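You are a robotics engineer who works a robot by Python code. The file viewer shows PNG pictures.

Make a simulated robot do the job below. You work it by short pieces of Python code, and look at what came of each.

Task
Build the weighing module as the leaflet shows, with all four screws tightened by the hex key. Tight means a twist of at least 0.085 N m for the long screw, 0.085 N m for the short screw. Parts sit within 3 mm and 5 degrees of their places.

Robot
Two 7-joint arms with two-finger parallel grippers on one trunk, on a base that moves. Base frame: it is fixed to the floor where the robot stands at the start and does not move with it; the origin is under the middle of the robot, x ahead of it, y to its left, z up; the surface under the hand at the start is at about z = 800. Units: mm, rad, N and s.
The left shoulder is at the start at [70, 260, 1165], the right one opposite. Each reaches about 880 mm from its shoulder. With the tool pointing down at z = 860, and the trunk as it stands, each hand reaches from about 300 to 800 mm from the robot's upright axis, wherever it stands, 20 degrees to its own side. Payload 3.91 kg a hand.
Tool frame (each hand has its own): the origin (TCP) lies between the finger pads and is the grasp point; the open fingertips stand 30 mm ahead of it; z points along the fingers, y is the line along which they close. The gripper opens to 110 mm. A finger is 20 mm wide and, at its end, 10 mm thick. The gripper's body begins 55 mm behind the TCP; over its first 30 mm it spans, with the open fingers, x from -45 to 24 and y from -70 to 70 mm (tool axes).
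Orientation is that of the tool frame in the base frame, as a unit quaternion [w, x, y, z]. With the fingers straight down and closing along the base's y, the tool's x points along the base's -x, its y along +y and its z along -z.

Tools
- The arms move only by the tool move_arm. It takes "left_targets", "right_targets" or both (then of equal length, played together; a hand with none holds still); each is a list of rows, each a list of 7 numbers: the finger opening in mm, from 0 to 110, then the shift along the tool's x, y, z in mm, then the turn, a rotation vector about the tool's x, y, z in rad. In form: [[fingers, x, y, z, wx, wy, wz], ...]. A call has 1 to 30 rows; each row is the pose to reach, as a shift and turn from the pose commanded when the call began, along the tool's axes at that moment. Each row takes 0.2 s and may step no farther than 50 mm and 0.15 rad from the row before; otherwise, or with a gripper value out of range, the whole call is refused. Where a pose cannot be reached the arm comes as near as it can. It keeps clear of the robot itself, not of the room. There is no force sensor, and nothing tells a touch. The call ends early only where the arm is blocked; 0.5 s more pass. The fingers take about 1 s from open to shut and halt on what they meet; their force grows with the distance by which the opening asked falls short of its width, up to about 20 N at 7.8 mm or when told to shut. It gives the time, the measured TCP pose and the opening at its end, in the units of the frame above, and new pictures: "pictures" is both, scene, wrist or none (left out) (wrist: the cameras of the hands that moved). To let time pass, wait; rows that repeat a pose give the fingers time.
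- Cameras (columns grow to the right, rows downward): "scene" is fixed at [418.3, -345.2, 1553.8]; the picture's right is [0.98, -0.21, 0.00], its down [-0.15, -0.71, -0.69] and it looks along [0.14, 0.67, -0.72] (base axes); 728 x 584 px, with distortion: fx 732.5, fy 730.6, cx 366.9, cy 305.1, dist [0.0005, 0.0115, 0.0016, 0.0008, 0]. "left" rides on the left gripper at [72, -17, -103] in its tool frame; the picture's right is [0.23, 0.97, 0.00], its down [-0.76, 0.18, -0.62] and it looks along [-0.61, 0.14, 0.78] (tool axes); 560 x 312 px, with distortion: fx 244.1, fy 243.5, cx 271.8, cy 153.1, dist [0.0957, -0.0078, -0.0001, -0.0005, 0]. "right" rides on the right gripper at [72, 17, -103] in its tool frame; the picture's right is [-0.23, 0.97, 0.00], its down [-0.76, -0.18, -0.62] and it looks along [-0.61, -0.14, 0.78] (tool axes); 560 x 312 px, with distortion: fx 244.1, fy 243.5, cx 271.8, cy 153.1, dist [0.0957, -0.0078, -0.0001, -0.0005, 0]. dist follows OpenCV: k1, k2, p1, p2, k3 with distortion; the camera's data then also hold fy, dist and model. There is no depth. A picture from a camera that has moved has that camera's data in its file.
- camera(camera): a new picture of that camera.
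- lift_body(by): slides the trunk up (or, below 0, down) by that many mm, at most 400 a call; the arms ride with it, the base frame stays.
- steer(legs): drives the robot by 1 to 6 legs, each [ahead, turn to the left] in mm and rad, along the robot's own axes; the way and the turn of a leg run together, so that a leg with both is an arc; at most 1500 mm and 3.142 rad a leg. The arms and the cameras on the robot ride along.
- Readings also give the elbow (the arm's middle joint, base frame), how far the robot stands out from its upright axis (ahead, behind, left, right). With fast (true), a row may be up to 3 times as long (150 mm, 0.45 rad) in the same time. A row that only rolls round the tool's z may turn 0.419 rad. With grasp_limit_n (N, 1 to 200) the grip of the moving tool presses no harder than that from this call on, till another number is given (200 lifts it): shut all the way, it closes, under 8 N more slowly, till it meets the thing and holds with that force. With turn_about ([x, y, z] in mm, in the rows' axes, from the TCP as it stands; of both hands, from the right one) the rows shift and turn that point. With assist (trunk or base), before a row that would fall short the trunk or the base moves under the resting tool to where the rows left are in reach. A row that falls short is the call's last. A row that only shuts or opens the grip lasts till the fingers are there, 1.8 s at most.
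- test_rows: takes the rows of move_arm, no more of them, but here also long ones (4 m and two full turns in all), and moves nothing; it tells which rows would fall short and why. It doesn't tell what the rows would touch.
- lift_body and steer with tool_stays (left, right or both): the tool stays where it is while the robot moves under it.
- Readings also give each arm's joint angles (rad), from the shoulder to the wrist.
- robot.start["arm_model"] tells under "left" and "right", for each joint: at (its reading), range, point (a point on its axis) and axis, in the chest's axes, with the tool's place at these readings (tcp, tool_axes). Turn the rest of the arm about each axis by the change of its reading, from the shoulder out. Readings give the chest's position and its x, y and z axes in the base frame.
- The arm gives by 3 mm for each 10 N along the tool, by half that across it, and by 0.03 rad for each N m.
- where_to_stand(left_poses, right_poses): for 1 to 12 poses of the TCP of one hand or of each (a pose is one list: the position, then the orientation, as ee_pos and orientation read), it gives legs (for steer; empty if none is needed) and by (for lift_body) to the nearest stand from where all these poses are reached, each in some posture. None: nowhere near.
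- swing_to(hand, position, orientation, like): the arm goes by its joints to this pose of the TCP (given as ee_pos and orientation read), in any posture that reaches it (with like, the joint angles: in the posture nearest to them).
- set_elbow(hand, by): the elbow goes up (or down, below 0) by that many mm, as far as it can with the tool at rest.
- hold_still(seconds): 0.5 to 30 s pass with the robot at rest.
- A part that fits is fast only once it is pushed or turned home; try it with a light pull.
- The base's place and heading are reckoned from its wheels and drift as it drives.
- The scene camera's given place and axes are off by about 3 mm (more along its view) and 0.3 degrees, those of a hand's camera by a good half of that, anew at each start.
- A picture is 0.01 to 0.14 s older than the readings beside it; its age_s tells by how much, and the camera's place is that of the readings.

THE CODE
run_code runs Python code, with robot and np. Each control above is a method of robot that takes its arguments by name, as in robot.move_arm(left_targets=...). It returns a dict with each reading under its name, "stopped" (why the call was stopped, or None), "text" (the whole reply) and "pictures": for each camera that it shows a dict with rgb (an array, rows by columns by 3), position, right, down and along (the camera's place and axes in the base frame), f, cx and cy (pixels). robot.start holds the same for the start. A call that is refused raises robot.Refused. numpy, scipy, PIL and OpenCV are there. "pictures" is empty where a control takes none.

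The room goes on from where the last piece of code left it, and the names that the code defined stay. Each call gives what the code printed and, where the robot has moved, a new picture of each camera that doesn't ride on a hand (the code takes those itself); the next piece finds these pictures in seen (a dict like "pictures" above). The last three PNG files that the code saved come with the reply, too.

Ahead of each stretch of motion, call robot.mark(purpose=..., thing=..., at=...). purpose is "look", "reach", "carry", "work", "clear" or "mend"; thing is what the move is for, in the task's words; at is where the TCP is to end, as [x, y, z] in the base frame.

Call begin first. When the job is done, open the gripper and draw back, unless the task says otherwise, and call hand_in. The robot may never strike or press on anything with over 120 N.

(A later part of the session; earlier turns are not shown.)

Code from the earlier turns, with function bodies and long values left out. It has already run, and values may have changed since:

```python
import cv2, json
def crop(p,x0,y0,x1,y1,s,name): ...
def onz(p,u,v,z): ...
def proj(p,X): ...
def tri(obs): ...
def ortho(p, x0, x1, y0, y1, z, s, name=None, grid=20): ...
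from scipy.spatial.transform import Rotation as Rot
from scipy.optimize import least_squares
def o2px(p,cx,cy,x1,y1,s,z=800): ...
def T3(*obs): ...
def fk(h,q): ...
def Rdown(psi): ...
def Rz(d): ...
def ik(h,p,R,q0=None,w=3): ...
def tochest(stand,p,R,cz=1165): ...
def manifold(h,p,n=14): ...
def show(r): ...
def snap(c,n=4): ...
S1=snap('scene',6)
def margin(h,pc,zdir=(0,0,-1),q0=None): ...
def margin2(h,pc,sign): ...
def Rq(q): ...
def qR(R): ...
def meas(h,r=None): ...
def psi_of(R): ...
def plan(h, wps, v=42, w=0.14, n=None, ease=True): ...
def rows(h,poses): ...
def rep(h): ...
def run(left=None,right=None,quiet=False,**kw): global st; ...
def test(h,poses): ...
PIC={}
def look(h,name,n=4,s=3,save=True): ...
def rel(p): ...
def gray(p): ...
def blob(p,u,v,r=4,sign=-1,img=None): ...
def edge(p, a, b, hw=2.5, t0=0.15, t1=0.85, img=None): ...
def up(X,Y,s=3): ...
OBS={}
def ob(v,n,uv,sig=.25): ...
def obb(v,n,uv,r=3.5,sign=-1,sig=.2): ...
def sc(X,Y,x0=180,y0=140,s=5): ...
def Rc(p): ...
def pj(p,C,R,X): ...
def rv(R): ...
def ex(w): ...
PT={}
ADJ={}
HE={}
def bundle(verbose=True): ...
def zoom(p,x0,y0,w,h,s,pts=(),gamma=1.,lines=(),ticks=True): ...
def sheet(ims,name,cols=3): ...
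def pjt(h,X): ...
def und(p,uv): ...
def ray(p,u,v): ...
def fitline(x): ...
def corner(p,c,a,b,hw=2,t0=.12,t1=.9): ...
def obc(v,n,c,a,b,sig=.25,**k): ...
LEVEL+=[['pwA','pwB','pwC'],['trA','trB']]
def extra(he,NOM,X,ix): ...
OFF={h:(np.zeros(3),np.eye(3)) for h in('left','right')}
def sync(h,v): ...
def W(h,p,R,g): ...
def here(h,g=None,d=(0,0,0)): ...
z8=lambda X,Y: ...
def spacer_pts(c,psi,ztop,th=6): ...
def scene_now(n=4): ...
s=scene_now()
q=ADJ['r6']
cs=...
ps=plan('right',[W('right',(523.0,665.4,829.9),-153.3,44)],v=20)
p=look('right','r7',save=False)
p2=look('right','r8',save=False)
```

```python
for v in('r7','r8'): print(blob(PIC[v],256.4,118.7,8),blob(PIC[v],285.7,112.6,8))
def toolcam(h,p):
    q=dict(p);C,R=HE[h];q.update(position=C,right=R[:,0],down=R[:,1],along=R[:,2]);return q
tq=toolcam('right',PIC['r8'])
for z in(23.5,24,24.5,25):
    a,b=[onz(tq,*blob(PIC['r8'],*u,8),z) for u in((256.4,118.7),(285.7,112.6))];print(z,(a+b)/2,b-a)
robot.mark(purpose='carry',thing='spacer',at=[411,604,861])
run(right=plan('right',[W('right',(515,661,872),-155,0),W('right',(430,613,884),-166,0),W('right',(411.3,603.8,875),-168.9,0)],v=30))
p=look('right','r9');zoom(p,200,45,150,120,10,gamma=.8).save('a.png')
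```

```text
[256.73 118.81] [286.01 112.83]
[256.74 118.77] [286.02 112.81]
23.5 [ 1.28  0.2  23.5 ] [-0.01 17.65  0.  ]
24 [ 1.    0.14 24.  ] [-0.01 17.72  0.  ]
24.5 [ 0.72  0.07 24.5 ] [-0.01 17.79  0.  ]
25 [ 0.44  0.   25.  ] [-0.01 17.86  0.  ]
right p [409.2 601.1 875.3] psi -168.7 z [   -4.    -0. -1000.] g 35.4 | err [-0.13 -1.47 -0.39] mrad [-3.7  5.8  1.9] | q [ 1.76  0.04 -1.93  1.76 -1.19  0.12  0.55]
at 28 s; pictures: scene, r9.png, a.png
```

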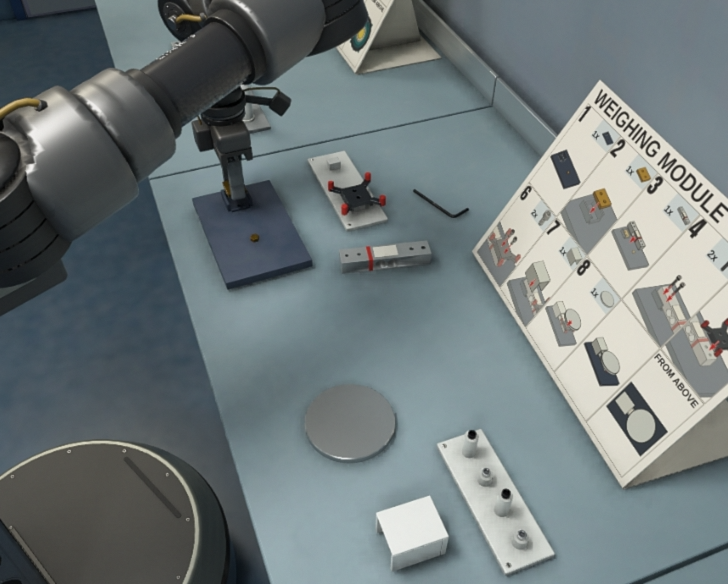

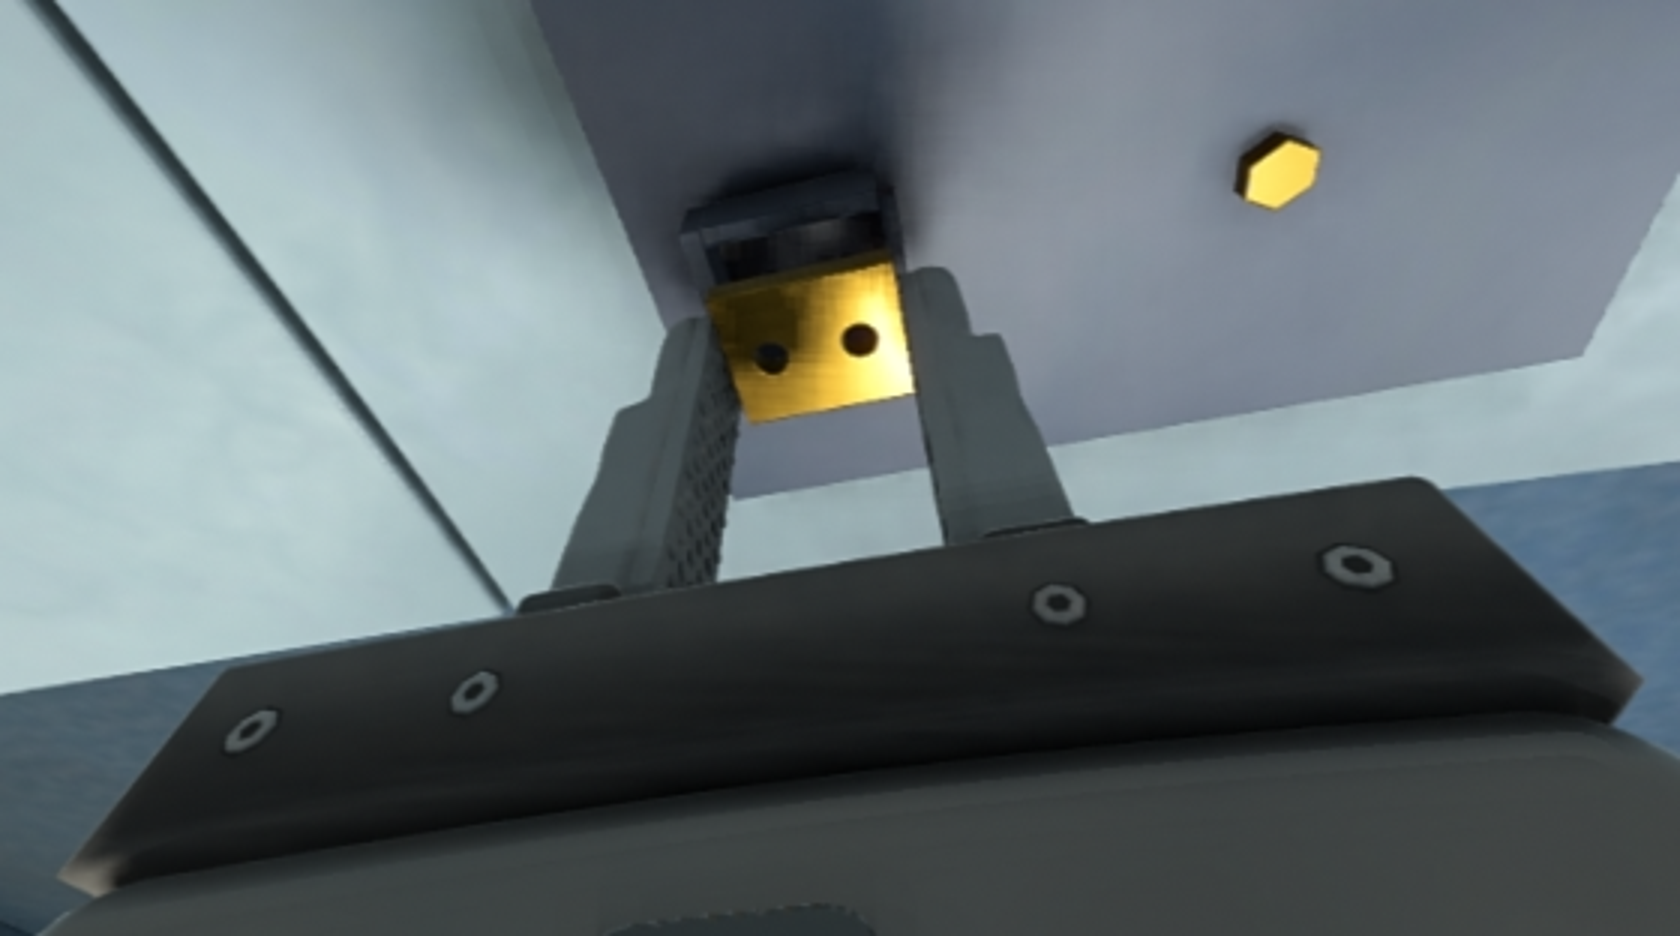

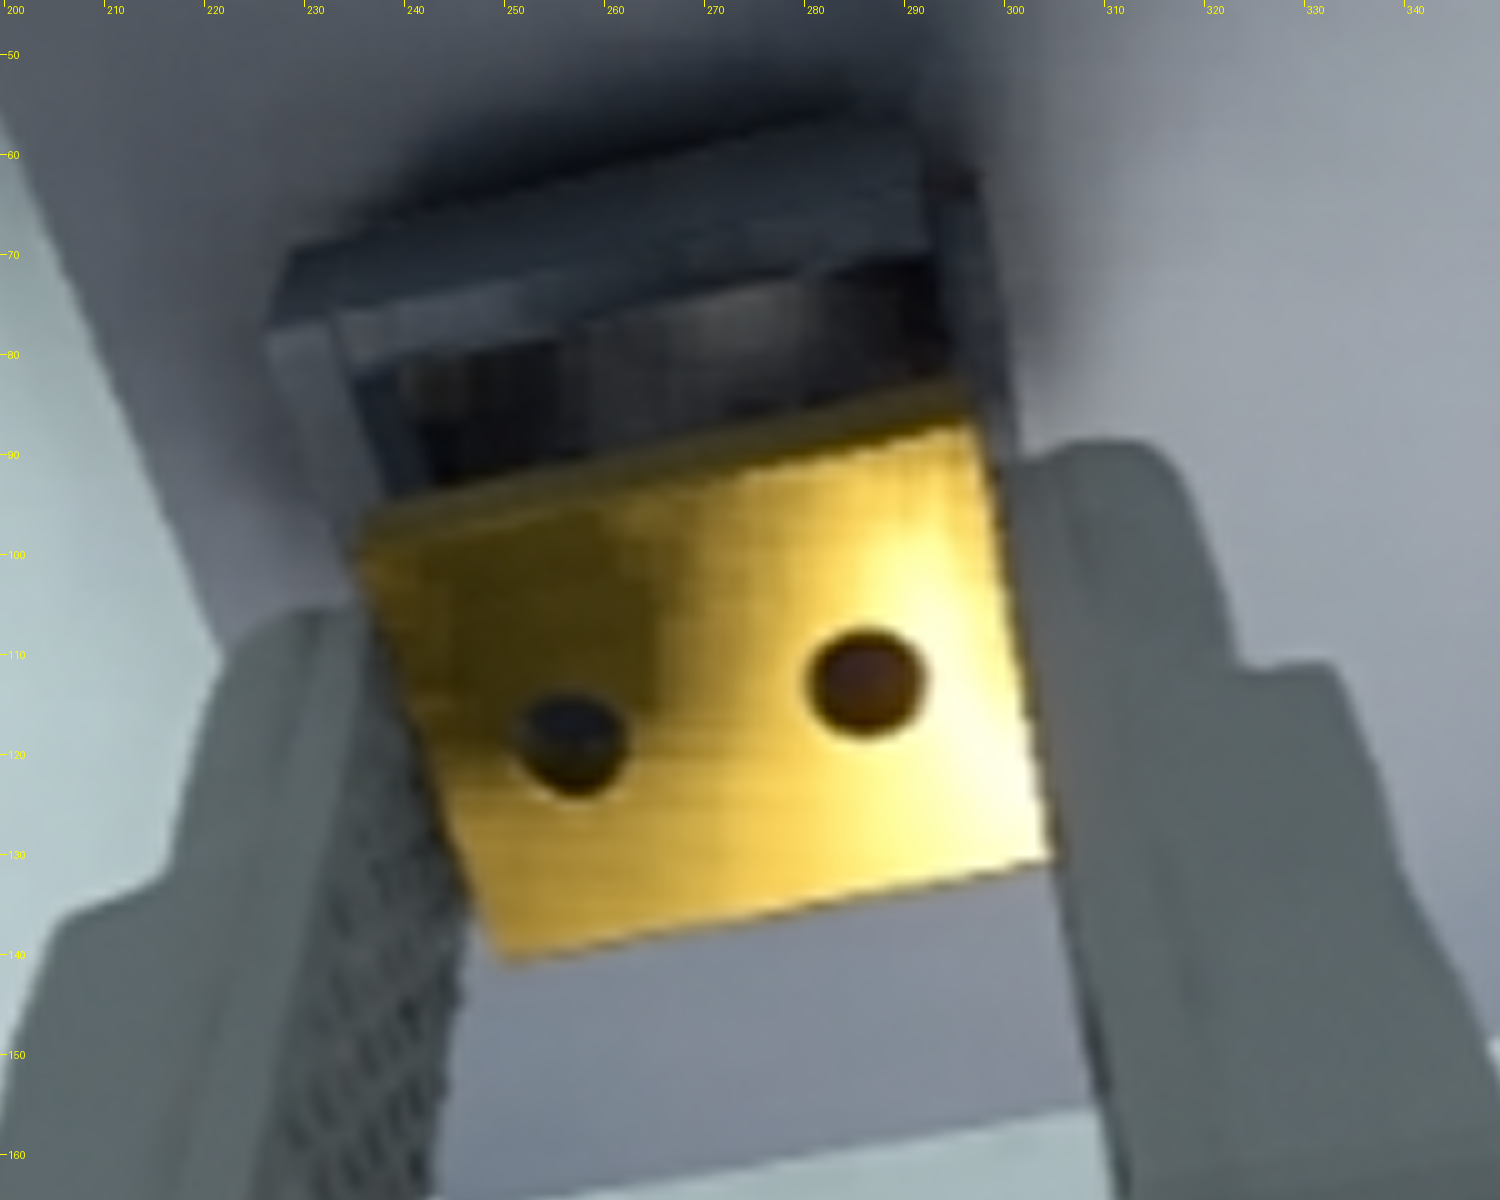

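```python
LOBS={}
def obl(v,A,B,a,b,sig=.3,hw=2,t0=.02,t1=.98):
    p=PIC[v];x=und(p,edge(p,a,b,hw,t0,t1));l=fitline(x);e=[x[0],x[-1]];e=np.array([np.r_[q-l[:2]*(l[:2]@q+l[2]),1] for q in e])
    LOBS.setdefault(v,[]).append((A,B,e,sig))
def locate(v,verbose=True,pts=None):
    p=PIC[v];h=p['hand'];R0=Rc(p);pts=PT if pts is None else pts
    rs=[(q['tcp'][1].T@(q['position']-q['tcp'][0]),q['tcp'][1].T@Rc(q)) for q in PIC.values() if q.get('hand')==h]
    N0=np.mean([r[0] for r in rs],0);NR=Rot.from_matrix([r[1] for r in rs]).mean().as_matrix()
    T0,Rt0=p['tcp'];ns=[n for n in OBS.get(v,{}) if n in pts]
    def f(x,full=False):
        T=T0+x[:3];Rt=ex(x[3:]/300)@Rt0;C=T+Rt@HE[h][0];R=Rt@HE[h][1]
        e=[(pj(p,C,R,pts[n])[0]-OBS[v][n][0]) for n in ns];sg=[OBS[v][n][1] for n in ns]
        for A,B,q,s in LOBS.get(v,[]):
            l=np.cross((pts[A]-C)@R,(pts[B]-C)@R);l/=np.hypot(*l[:2]);e.append(q@l*p['f']);sg.append(s)
        if full: return T,Rt,C,R,e
        z=(np.array(e)/np.array(sg)[:,None]).ravel() if e else np.zeros(0);z=z/(1+(z/3)**2)**.25
        return np.r_[z,x[:3]/[.8,.8,.5],x[3:]/300/.002,(T+Rt@N0-p['position'])/[.8,.8,.5],rv(Rt@NR@R0.T)/.0015]
    r=least_squares(f,np.zeros(6),method='lm');T,Rt,C,R,e=f(r.x,True)
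    q=dict(p);q.update(position=C,right=R[:,0],down=R[:,1],along=R[:,2],tcp=(T,Rt));ADJ[v]=q
    if verbose: print(v,'TCP',T,'psi %.2f'%psi_of(Rt),'zax',Rt[:,2]*1e3,'vs reading',r.x[:3],'res',dict(zip(ns+['L%d'%i for i in range(9)],[tuple(np.round(x,2)) for x in e])))
    return q
obl('r9','plA','plB',up(530,5),up(665,325));obl('r9','plA','plD',up(745,498),up(920,468));obl('r9','plA','plD',up(1060,444),up(1575,358));obl('r9','plC','plD',up(1588,346),up(1676,182))
ob('r9','pwB',(226.3,77.6),.4);ob('r9','pbB',(228.7,69.4),.4)
g=PIC['r9']['f32'][...,0];ob('r9','stop',blob(PIC['r9'],*up(1281,173),16,1,g),.6)
q=locate('r9');T,R=q['tcp']
a_=(PT['plC']+PT['plD']-PT['plA']-PT['plB']);a_[2]=0;a_/=np.linalg.norm(a_);b_=np.array([-a_[1],a_[0],0]);O_=(PT['pk1']+PT['pk2'])/2
def pl(X): return np.array([(X-O_)@a_,(X-O_)@b_,X[2]])
def lp(a,b,z): X=O_+a*a_+b*b_;X[2]=z;return X
print(np.degrees(np.arctan2(a_[1],a_[0])),O_)
for n in('pk1','pk2','pwA','pwB','pwC','pbA','pbB','plA','plB','plC','plD','stop'): print(n,pl(PT[n]))
print('spacer',pl(T+R@[.5,0,25]))
for v,u,z in(('r9',(232.5,75.6),830.5),('r9',(235,81.3),830.5),('r9',(292.5,69.7),830.5),('r9',(297.5,62),819.5),('r5',(292,106.8),816.5),('r5',(292,105.6),816.5),('r5',(292,107.7),818.5),('r5',(239,74),830.5),('r5',(244,72.5),828),('r5',(290.3,61),830.5),('r5',(265,67),830.5)): print(v,u,pl(onz(ADJ[v],*u,z)))
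```

```text
r9 TCP [410.14 602.4  875.44] psi -168.79 zax [  -4.89   -0.51 -999.99] vs reading [0.94 1.3  0.14] res {'pwB': (np.float64(-1.14), np.float64(-0.54)), 'pbB': (np.float64(-0.02), np.float64(0.02)), 'stop': (np.float64(0.5), np.float64(-0.5)), 'L0': (np.float64(-0.14), np.float64(-0.16)), 'L1': (np.float64(-0.08), np.float64(-0.1)), 'L2': (np.float64(-0.18), np.float64(-0.41)), 'L3': (np.float64(-0.04), np.float64(-0.26))}
-79.09425924928263 [411.5  603.71 817.03]
pk1 [ -9.08  -0.04 817.06]
pk2 [  9.08   0.04 817.  ]
pwA [-22.85 -19.58 830.86]
pwB [-23.    20.04 830.82]
pwC [ 17.79  19.85 830.85]
pbA [-22.54 -19.75 817.03]
pbB [-22.79  19.6  817.11]
plA [-37.59 -65.12 816.87]
plB [-37.96  64.9  816.87]
plC [171.53  65.1  817.05]
plD [171.95 -65.32 816.99]
stop [ 97.44   0.13 822.5 ]
spacer [  1.01  -1.21 850.44]
r9 (232.5, 75.6) [-18.42  19.85 830.5 ]
r9 (235, 81.3) [-18.08  16.13 830.5 ]
r9 (292.5, 69.7) [ 17.91  15.36 830.5 ]
r9 (297.5, 62) [ 21.81  15.25 819.5 ]
r5 (292, 106.8) [ 20.25  11.91 816.5 ]
r5 (292, 105.6) [ 19.25  12.08 816.5 ]
r5 (292, 107.7) [ 19.92  11.84 818.5 ]
r5 (239, 74) [-17.61 -16.61 830.5 ]
r5 (244, 72.5) [-16.98 -13.71 828.  ]
r5 (290.3, 61) [-18.16  16.65 830.5 ]
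r5 (265, 67) [-18.2   0.6 830.5]
at 28 s; pictures: none, as the robot has not moved
```

```python
sync('right','r9')
Rt=Rdown(-169.1)
run(right=plan('right',[W('right',lp(.6,0,861.3+25)*[1,1,0]+[0,0,861.3]-(Rt@[.5,0,0]),Rt,0)],v=8))
p=look('right','r10',save=False)
def autoline(v,q,A,B,t0,t1,sig=.3,hw=3):
    a,b=proj(q,[PT[A]+(PT[B]-PT[A])*t for t in(t0,t1)])
    # curved by distortion: split in short pieces
    n=max(1,int(np.linalg.norm(a-b)/60));ts=np.linspace(t0,t1,n+1)
    for s0,s1 in zip(ts[:-1],ts[1:]):
        a,b=proj(q,[PT[A]+(PT[B]-PT[A])*t for t in(s0,s1)]);obl(v,A,B,a,b,sig*np.sqrt(n),hw)
q=locate('r10')
im=zoom(q,0,0,560,200,3,pts=proj(q,[PT[n] for n in('plA','plB','plD','stop','pwB','pbB')]));im.save('a.png')
zoom(p,200,45,150,120,10,gamma=.7).save('b.png')
```

```text
off [ 0.81 -0.17 -0.25] [-3.77  6.7   1.17]
right p [410.3 602.7 861.7] psi -169.3 z [    5.     7. -1000.] g 35.4 | err [-0.02 -0.49  0.15] mrad [ 2.8  1.3 -2.8] | q [ 1.73  0.03 -1.94  1.75 -1.18  0.09  0.55]
r10 TCP [410.29 603.34 861.62] psi -169.31 zax [   4.52    7.36 -999.96] vs reading [-0.01  0.64 -0.08] res {}
at 29 s; pictures: scene, a.png, b.png
```

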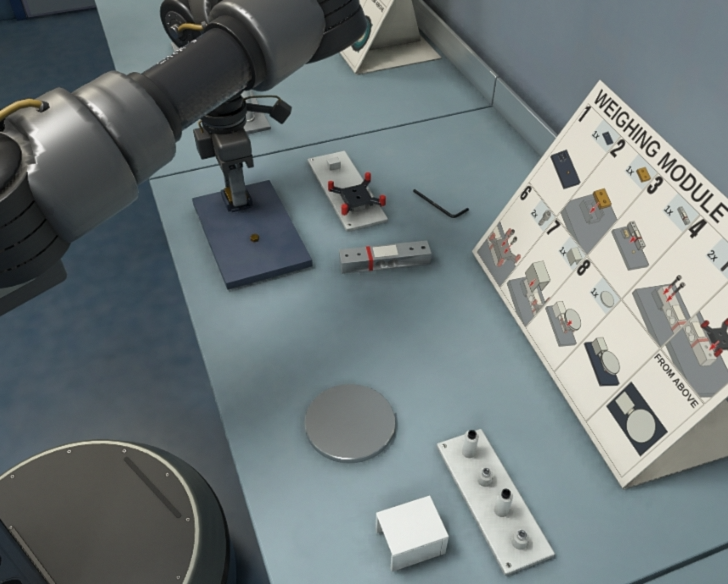

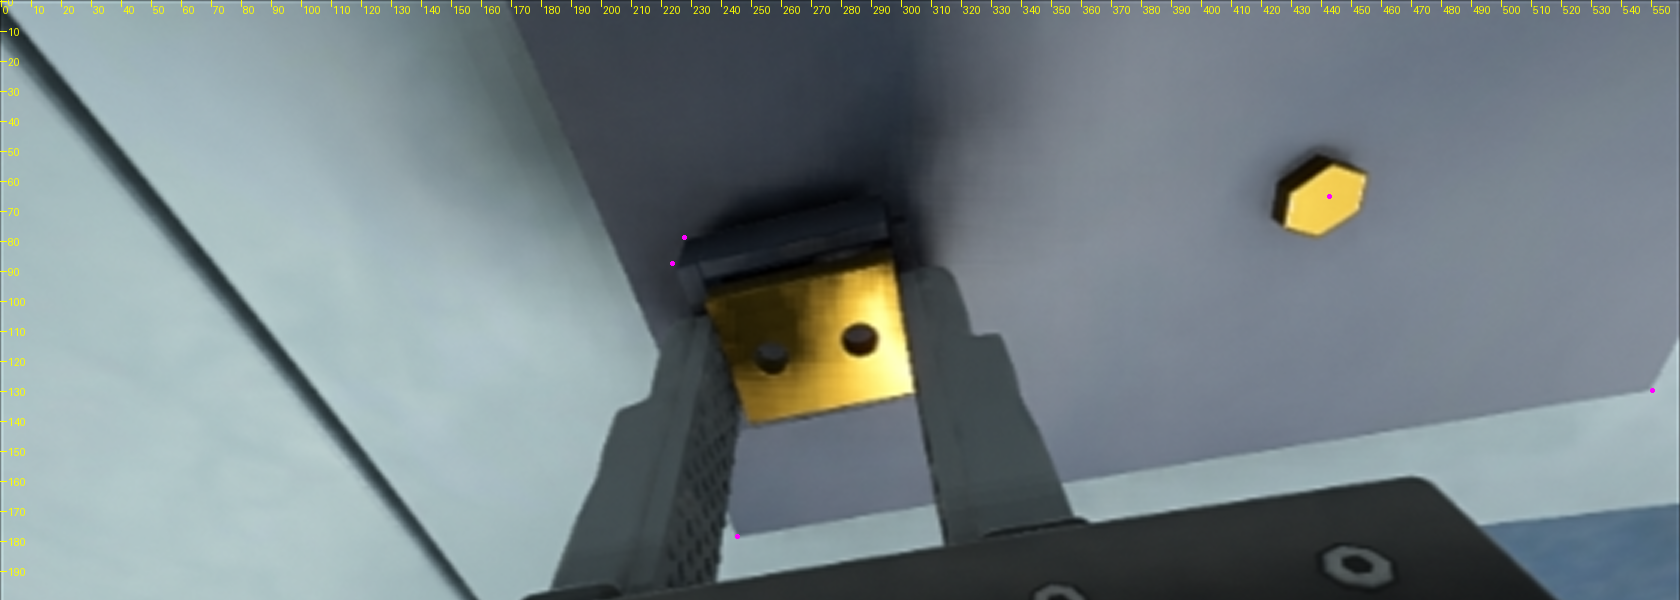

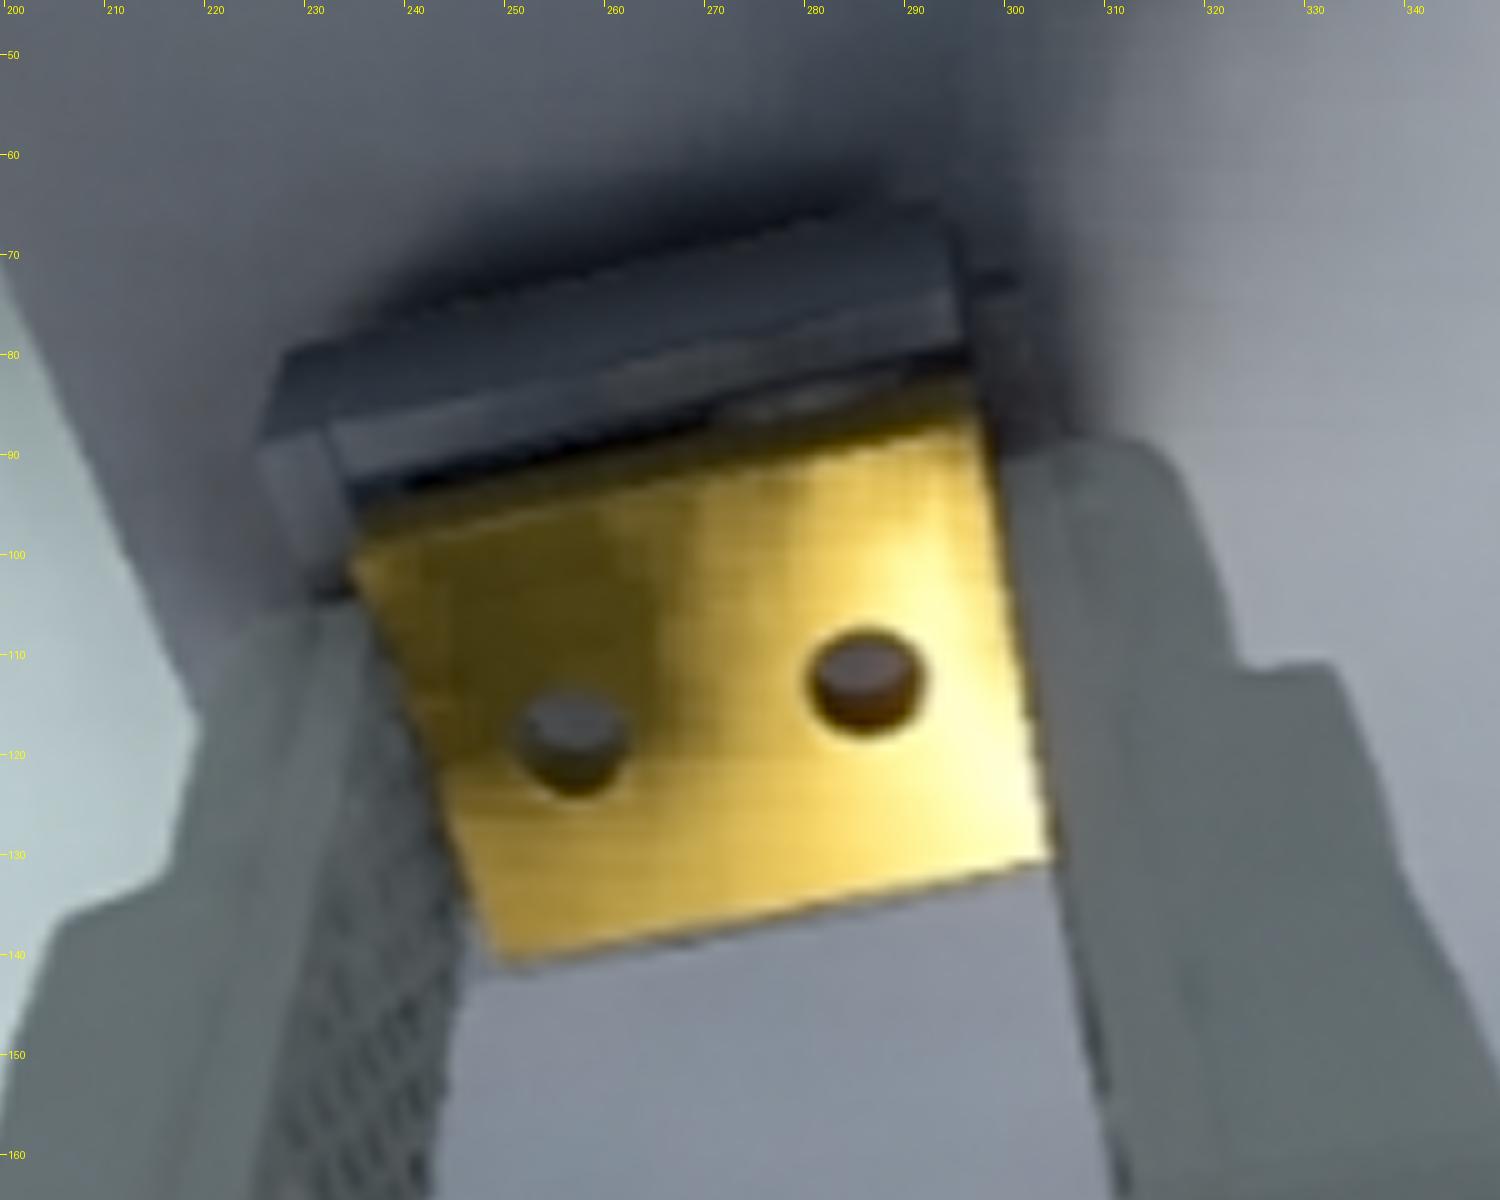

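```python
obl('r10','plA','plB',(171.5,4),(217,111));obl('r10','plA','plD',(248,177.3),(306,167.7));obl('r10','plA','plD',(357,160),(545,130))
ob('r10','pwB',(224.6,88.8),.5);ob('r10','pbB',(227.7,80),.4)
ob('r10','stop',blob(PIC['r10'],441.3,66.2,17,1,PIC['r10']['f32'][...,0]),.6)
np.set_printoptions(legacy='1.21',precision=2,suppress=True,linewidth=170)
q=locate('r10');T,R=q['tcp'];print('spacer',pl(T+R@[.5,0,25]),pl(T+R@[.5,0,31]))
for u,z in(((232,87),830.7),((234.3,93),830.5),((296.2,79),830.5),((294.8,73.3),830.7)): print(u,pl(onz(q,*u,z)))
```

```text
r10 TCP [411.02 603.29 862.12] psi -169.33 zax [   4.13    6.59 -999.97] vs reading [0.72 0.59 0.42] res {'pwB': (-0.58, -0.49), 'pbB': (0.33, -0.35), 'stop': (0.15, -0.56), 'L0': (0.13, -0.04), 'L1': (-0.14, -0.12), 'L2': (-0.14, -0.25)}
spacer [  0.18   0.08 837.12] [  0.15   0.11 831.12]
(232, 87) [-18.31  19.74 830.7 ]
(234.3, 93) [-18.28  15.91 830.5 ]
(296.2, 79) [ 18.33  15.96 830.5 ]
(294.8, 73.3) [ 18.1   19.38 830.7 ]
at 29 s; pictures: none, as the robot has not moved
```

```python
robot.mark(purpose='clear',thing='spacer',at=[411,603,862])
run(right=[here('right',46)])
p=look('right','r11',save=False);zoom(p,200,45,150,120,10,gamma=.7).save('b.png')
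q=dict(ADJ['r10']);q.update(rgb=p['rgb'],f32=p['f32'])
ortho(q,385,440,575,632,823,14,'a.png',5)
```

```text
right p [411.2 602.4 861.1] psi -169.3 z [    5.     7. -1000.] g 46.2 | err [ 0.88 -0.79 -0.45] mrad [ 2.8  1.3 -2.8] | q [ 1.73  0.03 -1.94  1.75 -1.18  0.08  0.55]
at 30 s; pictures: scene, b.png, a.png
```

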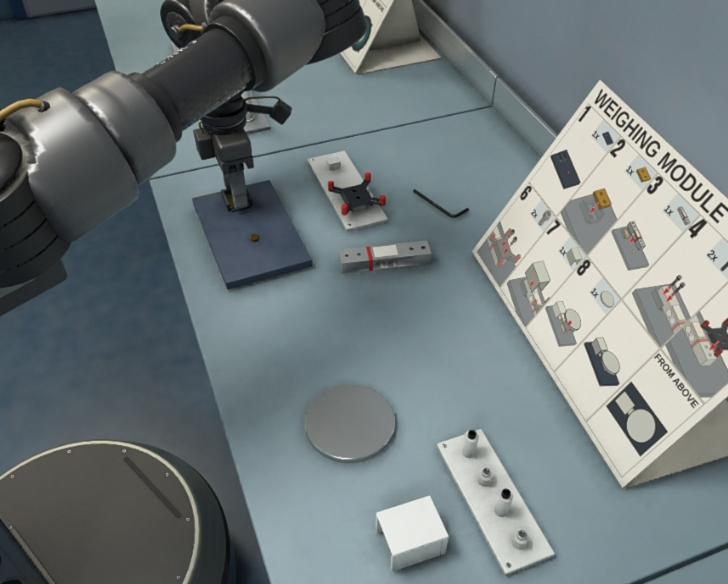

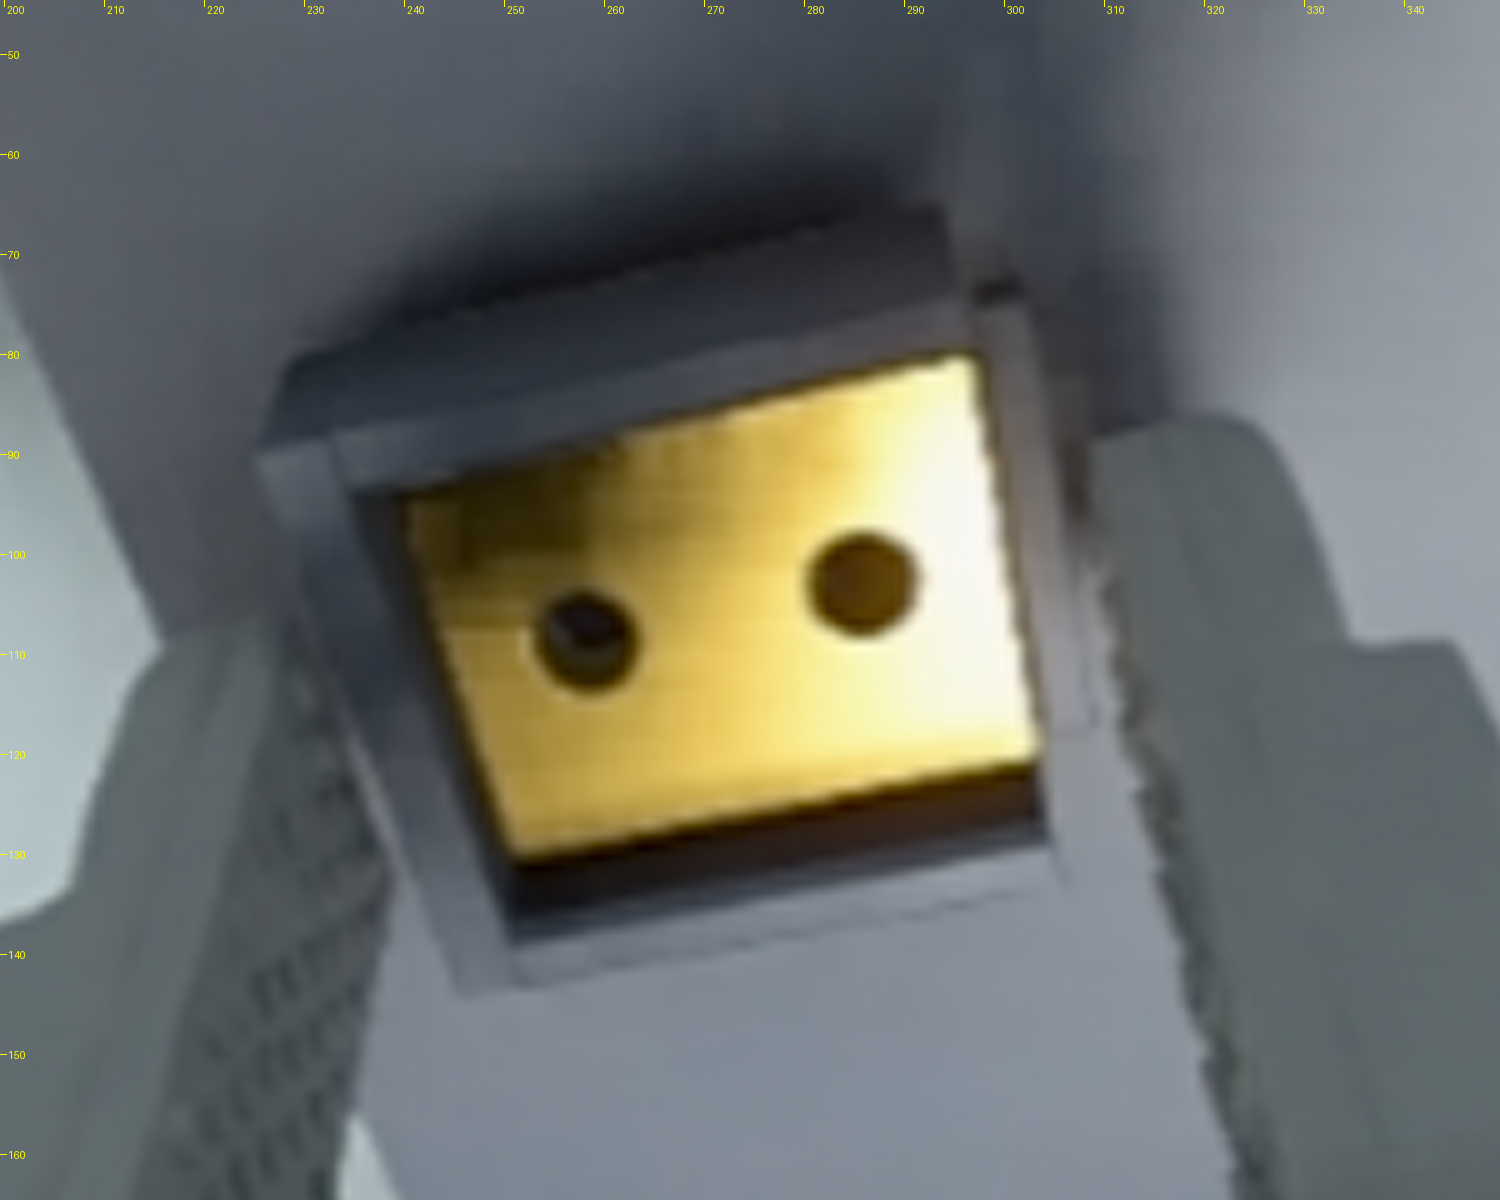

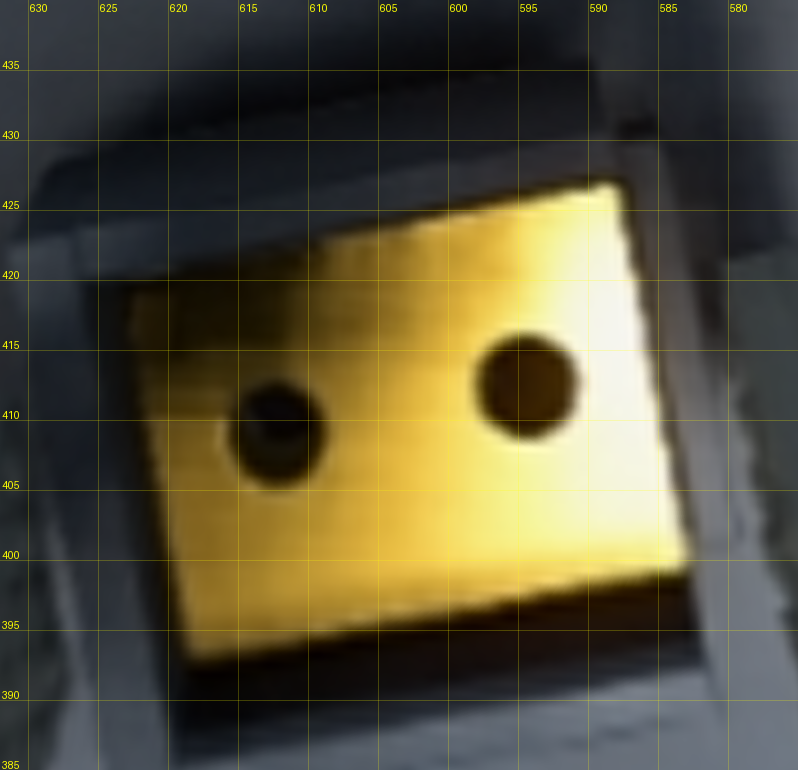

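```python
sync('right','r10');OFF['right']=(np.array([1.2,.3,-.3]),ex([-.001,.003,0]))
robot.mark(purpose='reach',thing='load cell',at=[626,439,834])
run(right=plan('right',[W('right',(425,594,898),-170,50),W('right',(590,462,900),-180,56),W('right',(625.5,439.2,875),-182.4,56)]))
p=look('right','r12')
```

```text
off [0.7  0.1  0.57] [ 2.84  2.58 -2.75]
right p [625.3 438.8 875.6] psi 177.4 z [    2.     2. -1000.] g 55.0 | err [ 1.  -0.1  0.3] mrad [ 1.   1.  -4.1] | q [ 1.79  0.57 -2.07  1.66 -1.17  0.15  0.14]
at 32 s; pictures: scene, r12.png
```

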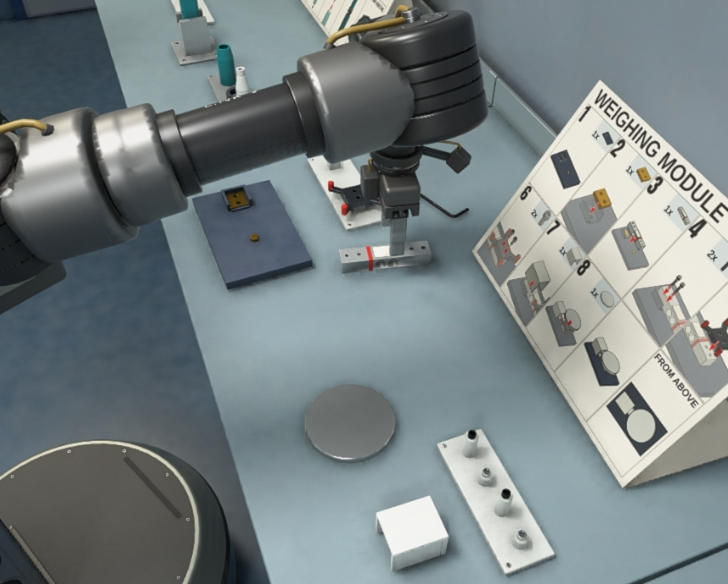

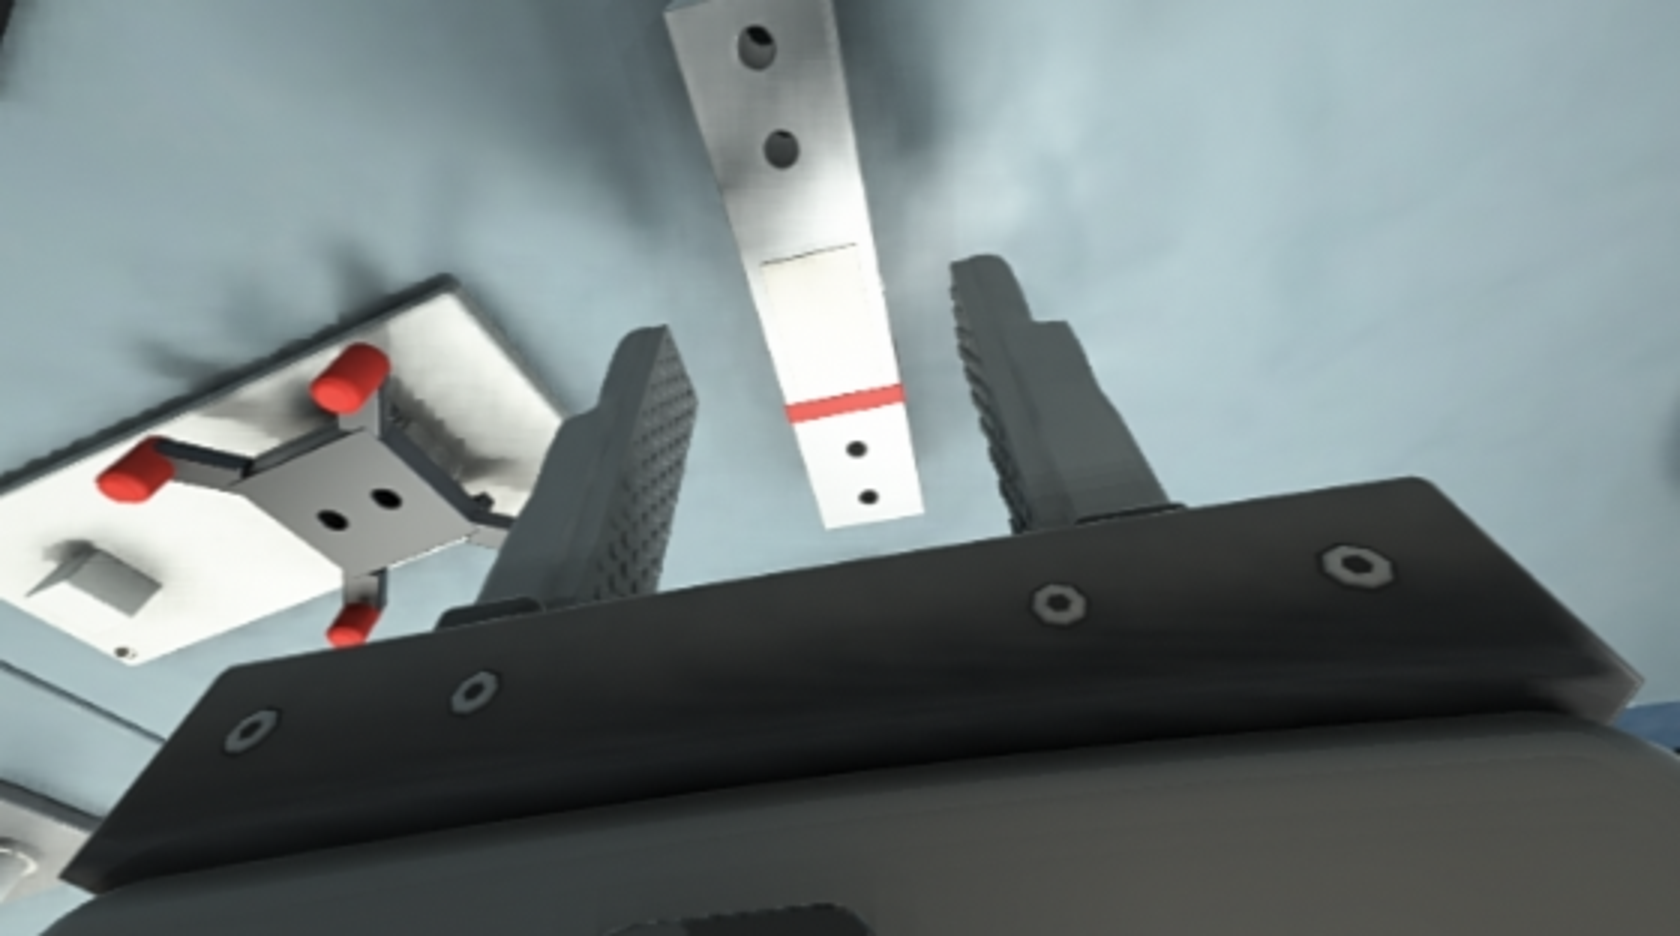

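```python
def rim(p,u,v,r0,r1,sign=1,img=None,a0=0,a1=360,n=48):
    g=gray(p) if img is None else img;out=[]
    s=np.arange(r0-.5,r1+.51,.125)
    for a in np.radians(np.linspace(a0,a1,n,endpoint=False)):
        xy=np.array([u,v])+s[:,None]*[np.cos(a),np.sin(a)]
        pr=cv2.remap(g,xy[None,:,0].astype(np.float32),xy[None,:,1].astype(np.float32),cv2.INTER_CUBIC)[0]
        d=pr[8:]-pr[:-8];d=np.abs(d) if sign==0 else d*sign;ss=s[4:-4]
        w=np.clip(d-.6*d.max(),0,None)*(np.abs(ss-ss[d.argmax()])<1.3)
        if w.sum()>0: out.append(np.array([u,v])+(w*ss).sum()/w.sum()*np.array([np.cos(a),np.sin(a)]))
    return np.array(out)
def circ(q,e,z,r=None):
    X=np.array([onz(q,*x,z)[:2] for x in e]);c=X.mean(0)
    f=lambda x:np.linalg.norm(X-x[:2],axis=1)-(x[2] if r is None else r)
    o=least_squares(f,np.r_[c,np.linalg.norm(X-c,axis=1).mean()],loss='cauchy',f_scale=.15)
    return np.r_[o.x[:2],z],o.x[2],np.median(np.abs(o.fun))
def obh(v,n,uv,r0,r1,z,q=None,sig=.15,**k):
    q=ADJ.get(v,PIC[v]) if q is None else q
    c,r,e=circ(q,rim(PIC[v],*uv,r0,r1,**k),z);u=proj(q,c)[0];print(v,n,u,'dia %.2f fit %.2f'%(2*r,e));ob(v,n,u,sig);return c
obh('r12','lc1',up(757,47),5,9,821.5);obh('r12','lc2',up(781,149),4,8,821.5);obh('r12','lc3',up(856,449),2,5,821.5);obh('r12','lc4',up(868,497),2,5,821.5)
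obb('r12','sp1',up(333,520),6,sig=.3);obb('r12','sp2',up(386,498),6,sig=.3);obc('r12','trA',up(132,666),up(10,604),up(330,582),sig=.4)
bundle(False);q=ADJ['r12'];print(q['tcp'][0],psi_of(q['tcp'][1]));sync('right','r12')
for n in('lc1','lc2','lc3','lc4','pk1','pk2','sp1','sp2'): print(n,PT[n])
print([onz(q,*up(*u),PT['lc1'][2]) for u in((664,14),(826,529),(924,514))])
d=PT['lc4']-PT['lc1'];ang=np.degrees(np.arctan2(d[1],d[0]));G=PT['lc1']+d/np.linalg.norm(d)*47;print(ang,G)
ps=plan('right',[W('right',(G[0],G[1],834),ang,40)],v=20)
run(right=ps+[(ps[-1][0],ps[-1][1],0)])
p=look('right','r13')
```

```text
r12 lc1 [251.69  15.79] dia 7.12 fit 0.07
r12 lc2 [260.05  49.5 ] dia 7.24 fit 0.03
r12 lc3 [285.08 149.29] dia 5.39 fit 0.04
r12 lc4 [289.07 165.31] dia 5.34 fit 0.05
r12 trA [0.03 0.09]
cost 140.73317364976768 dof 245 he [-0.16  0.51  1.04  0.3   0.47 -0.15 -0.38  0.27  1.08 -0.29  0.57 -0.14] HE right [  72.01   16.73 -102.69] ep [ 1.96  2.61 -2.52]
[625.26 438.68 875.59] 177.40249242491055
off [ 0.96 -0.22  0.29] [ 0.3   2.62 -3.45]
lc1 [673.11 436.74 821.33]
lc2 [655.28 437.52 821.33]
lc3 [576.68 440.91 821.31]
lc4 [558.73 441.71 821.25]
pk1 [409.68 612.43 817.1 ]
pk2 [413.21 594.61 817.03]
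sp1 [596.91 580.96 829.06]
sp2 [599.81 563.32 829.05]
[array([682.34, 451.01, 821.33]), array([549.85, 456.66, 821.33]), array([548.06, 427.64, 821.33])]
177.5141669036055 [626.16 438.78 821.29]
right p [625.9 439.  832.5] psi 177.8 z [   -2.     0. -1000.] g 29.8 | err [ 0.7  -0.   -1.21] mrad [0.3 4.6 1.9] | q [ 1.73  0.55 -2.12  1.62 -1.1   0.12  0.12]
at 34 s; pictures: scene, r13.png
```

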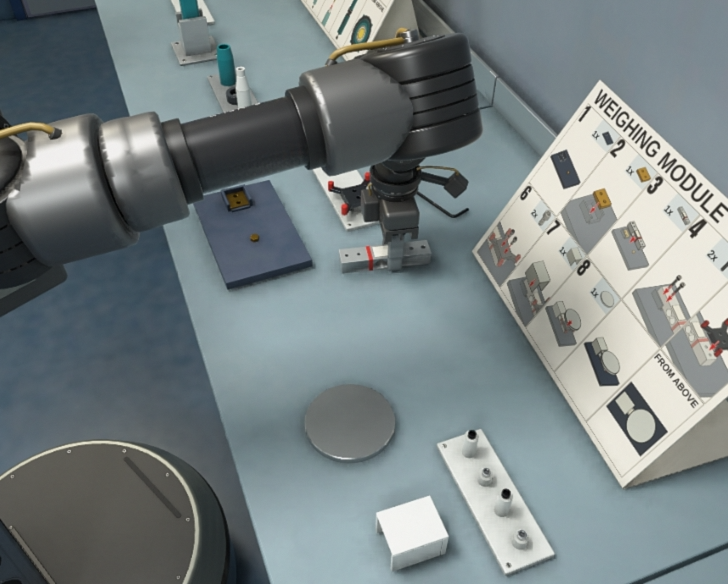

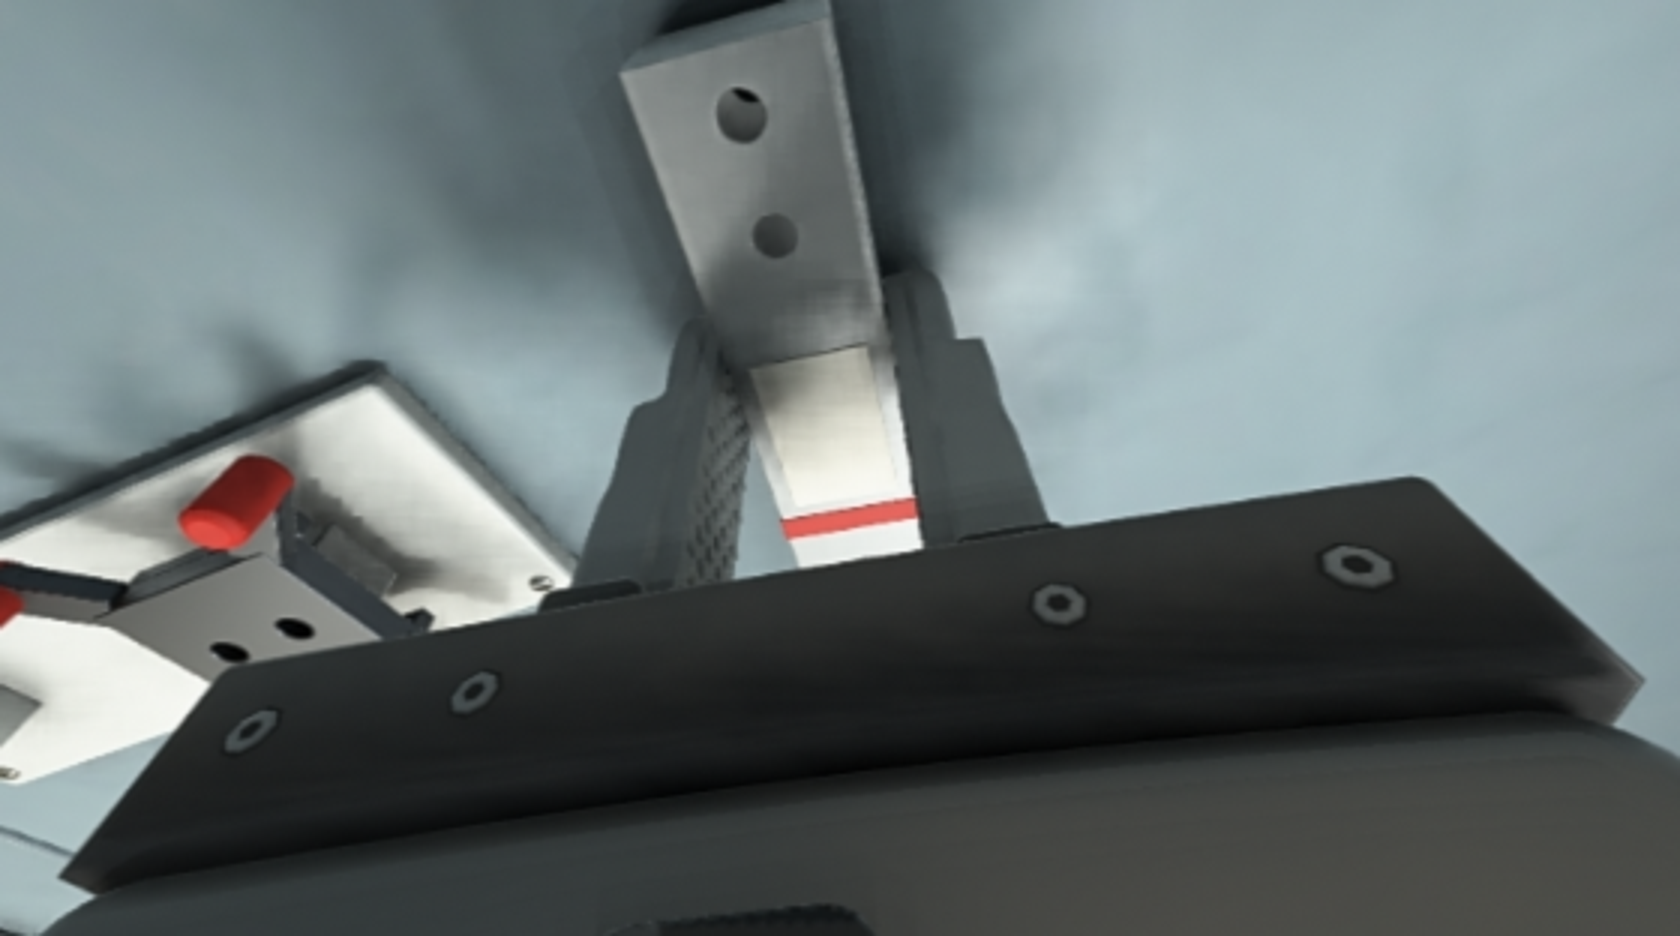

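```python
obh('r13','lc1',up(741,115),6,11,821.3,sign=0);obh('r13','lc2',up(775,236),5.5,10,821.3)
obb('r13','sp2',up(294,628),7.5,sig=.4);obb('r13','sp1',up(229,652),7,sig=.5)
q=locate('r13');T,R=q['tcp'];LCT=[R.T@(PT[n]-T) for n in('lc1','lc2','lc4')];print(LCT)
robot.mark(purpose='carry',thing='load cell',at=[419,566,856])
G=lp(38.3,0,869)
sync('right','r13');OFF['right']=(np.array([1.,-.2,-.5]),ex([0,.003,0]))
run(right=plan('right',[W('right',(618,441,872),180,0),W('right',(450,548,886),266,0),W('right',G,-79.1,0)],v=36,w=.13))
p=look('right','r14');zoom(p,190,0,140,110,10,gamma=.8).save('a.png')
```

```text
r13 lc1 [246.62  38.35] dia 7.24 fit 0.06
r13 lc2 [257.96  78.38] dia 7.25 fit 0.04
r13 TCP [626.28 438.73 833.37] psi 177.66 zax [   -2.51     0.71 -1000.  ] vs reading [ 0.38 -0.27  0.87] res {'lc1': (0.31, 0.0), 'lc2': (-0.15, 0.03), 'sp2': (-0.44, 0.35), 'sp1': (-1.09, -1.5)}
[array([46.91,  0.08, 11.92]), array([29.06,  0.03, 11.97]), array([-67.58,  -0.2 ,  12.29])]
off [ 1.08 -0.27 -0.34] [ 1.01  5.13 -0.96]
right p [418.3 565.3 871.2] psi -79.1 z [   -1.    -2. -1000.] g 29.8 | err [ 0.55 -1.    1.7 ] mrad [-1.5  4.3 -0.5] | q [ 1.83  0.09 -2.06  1.9  -1.05  0.11 -0.96]
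at 38 s; pictures: scene, r14.png, a.png
```

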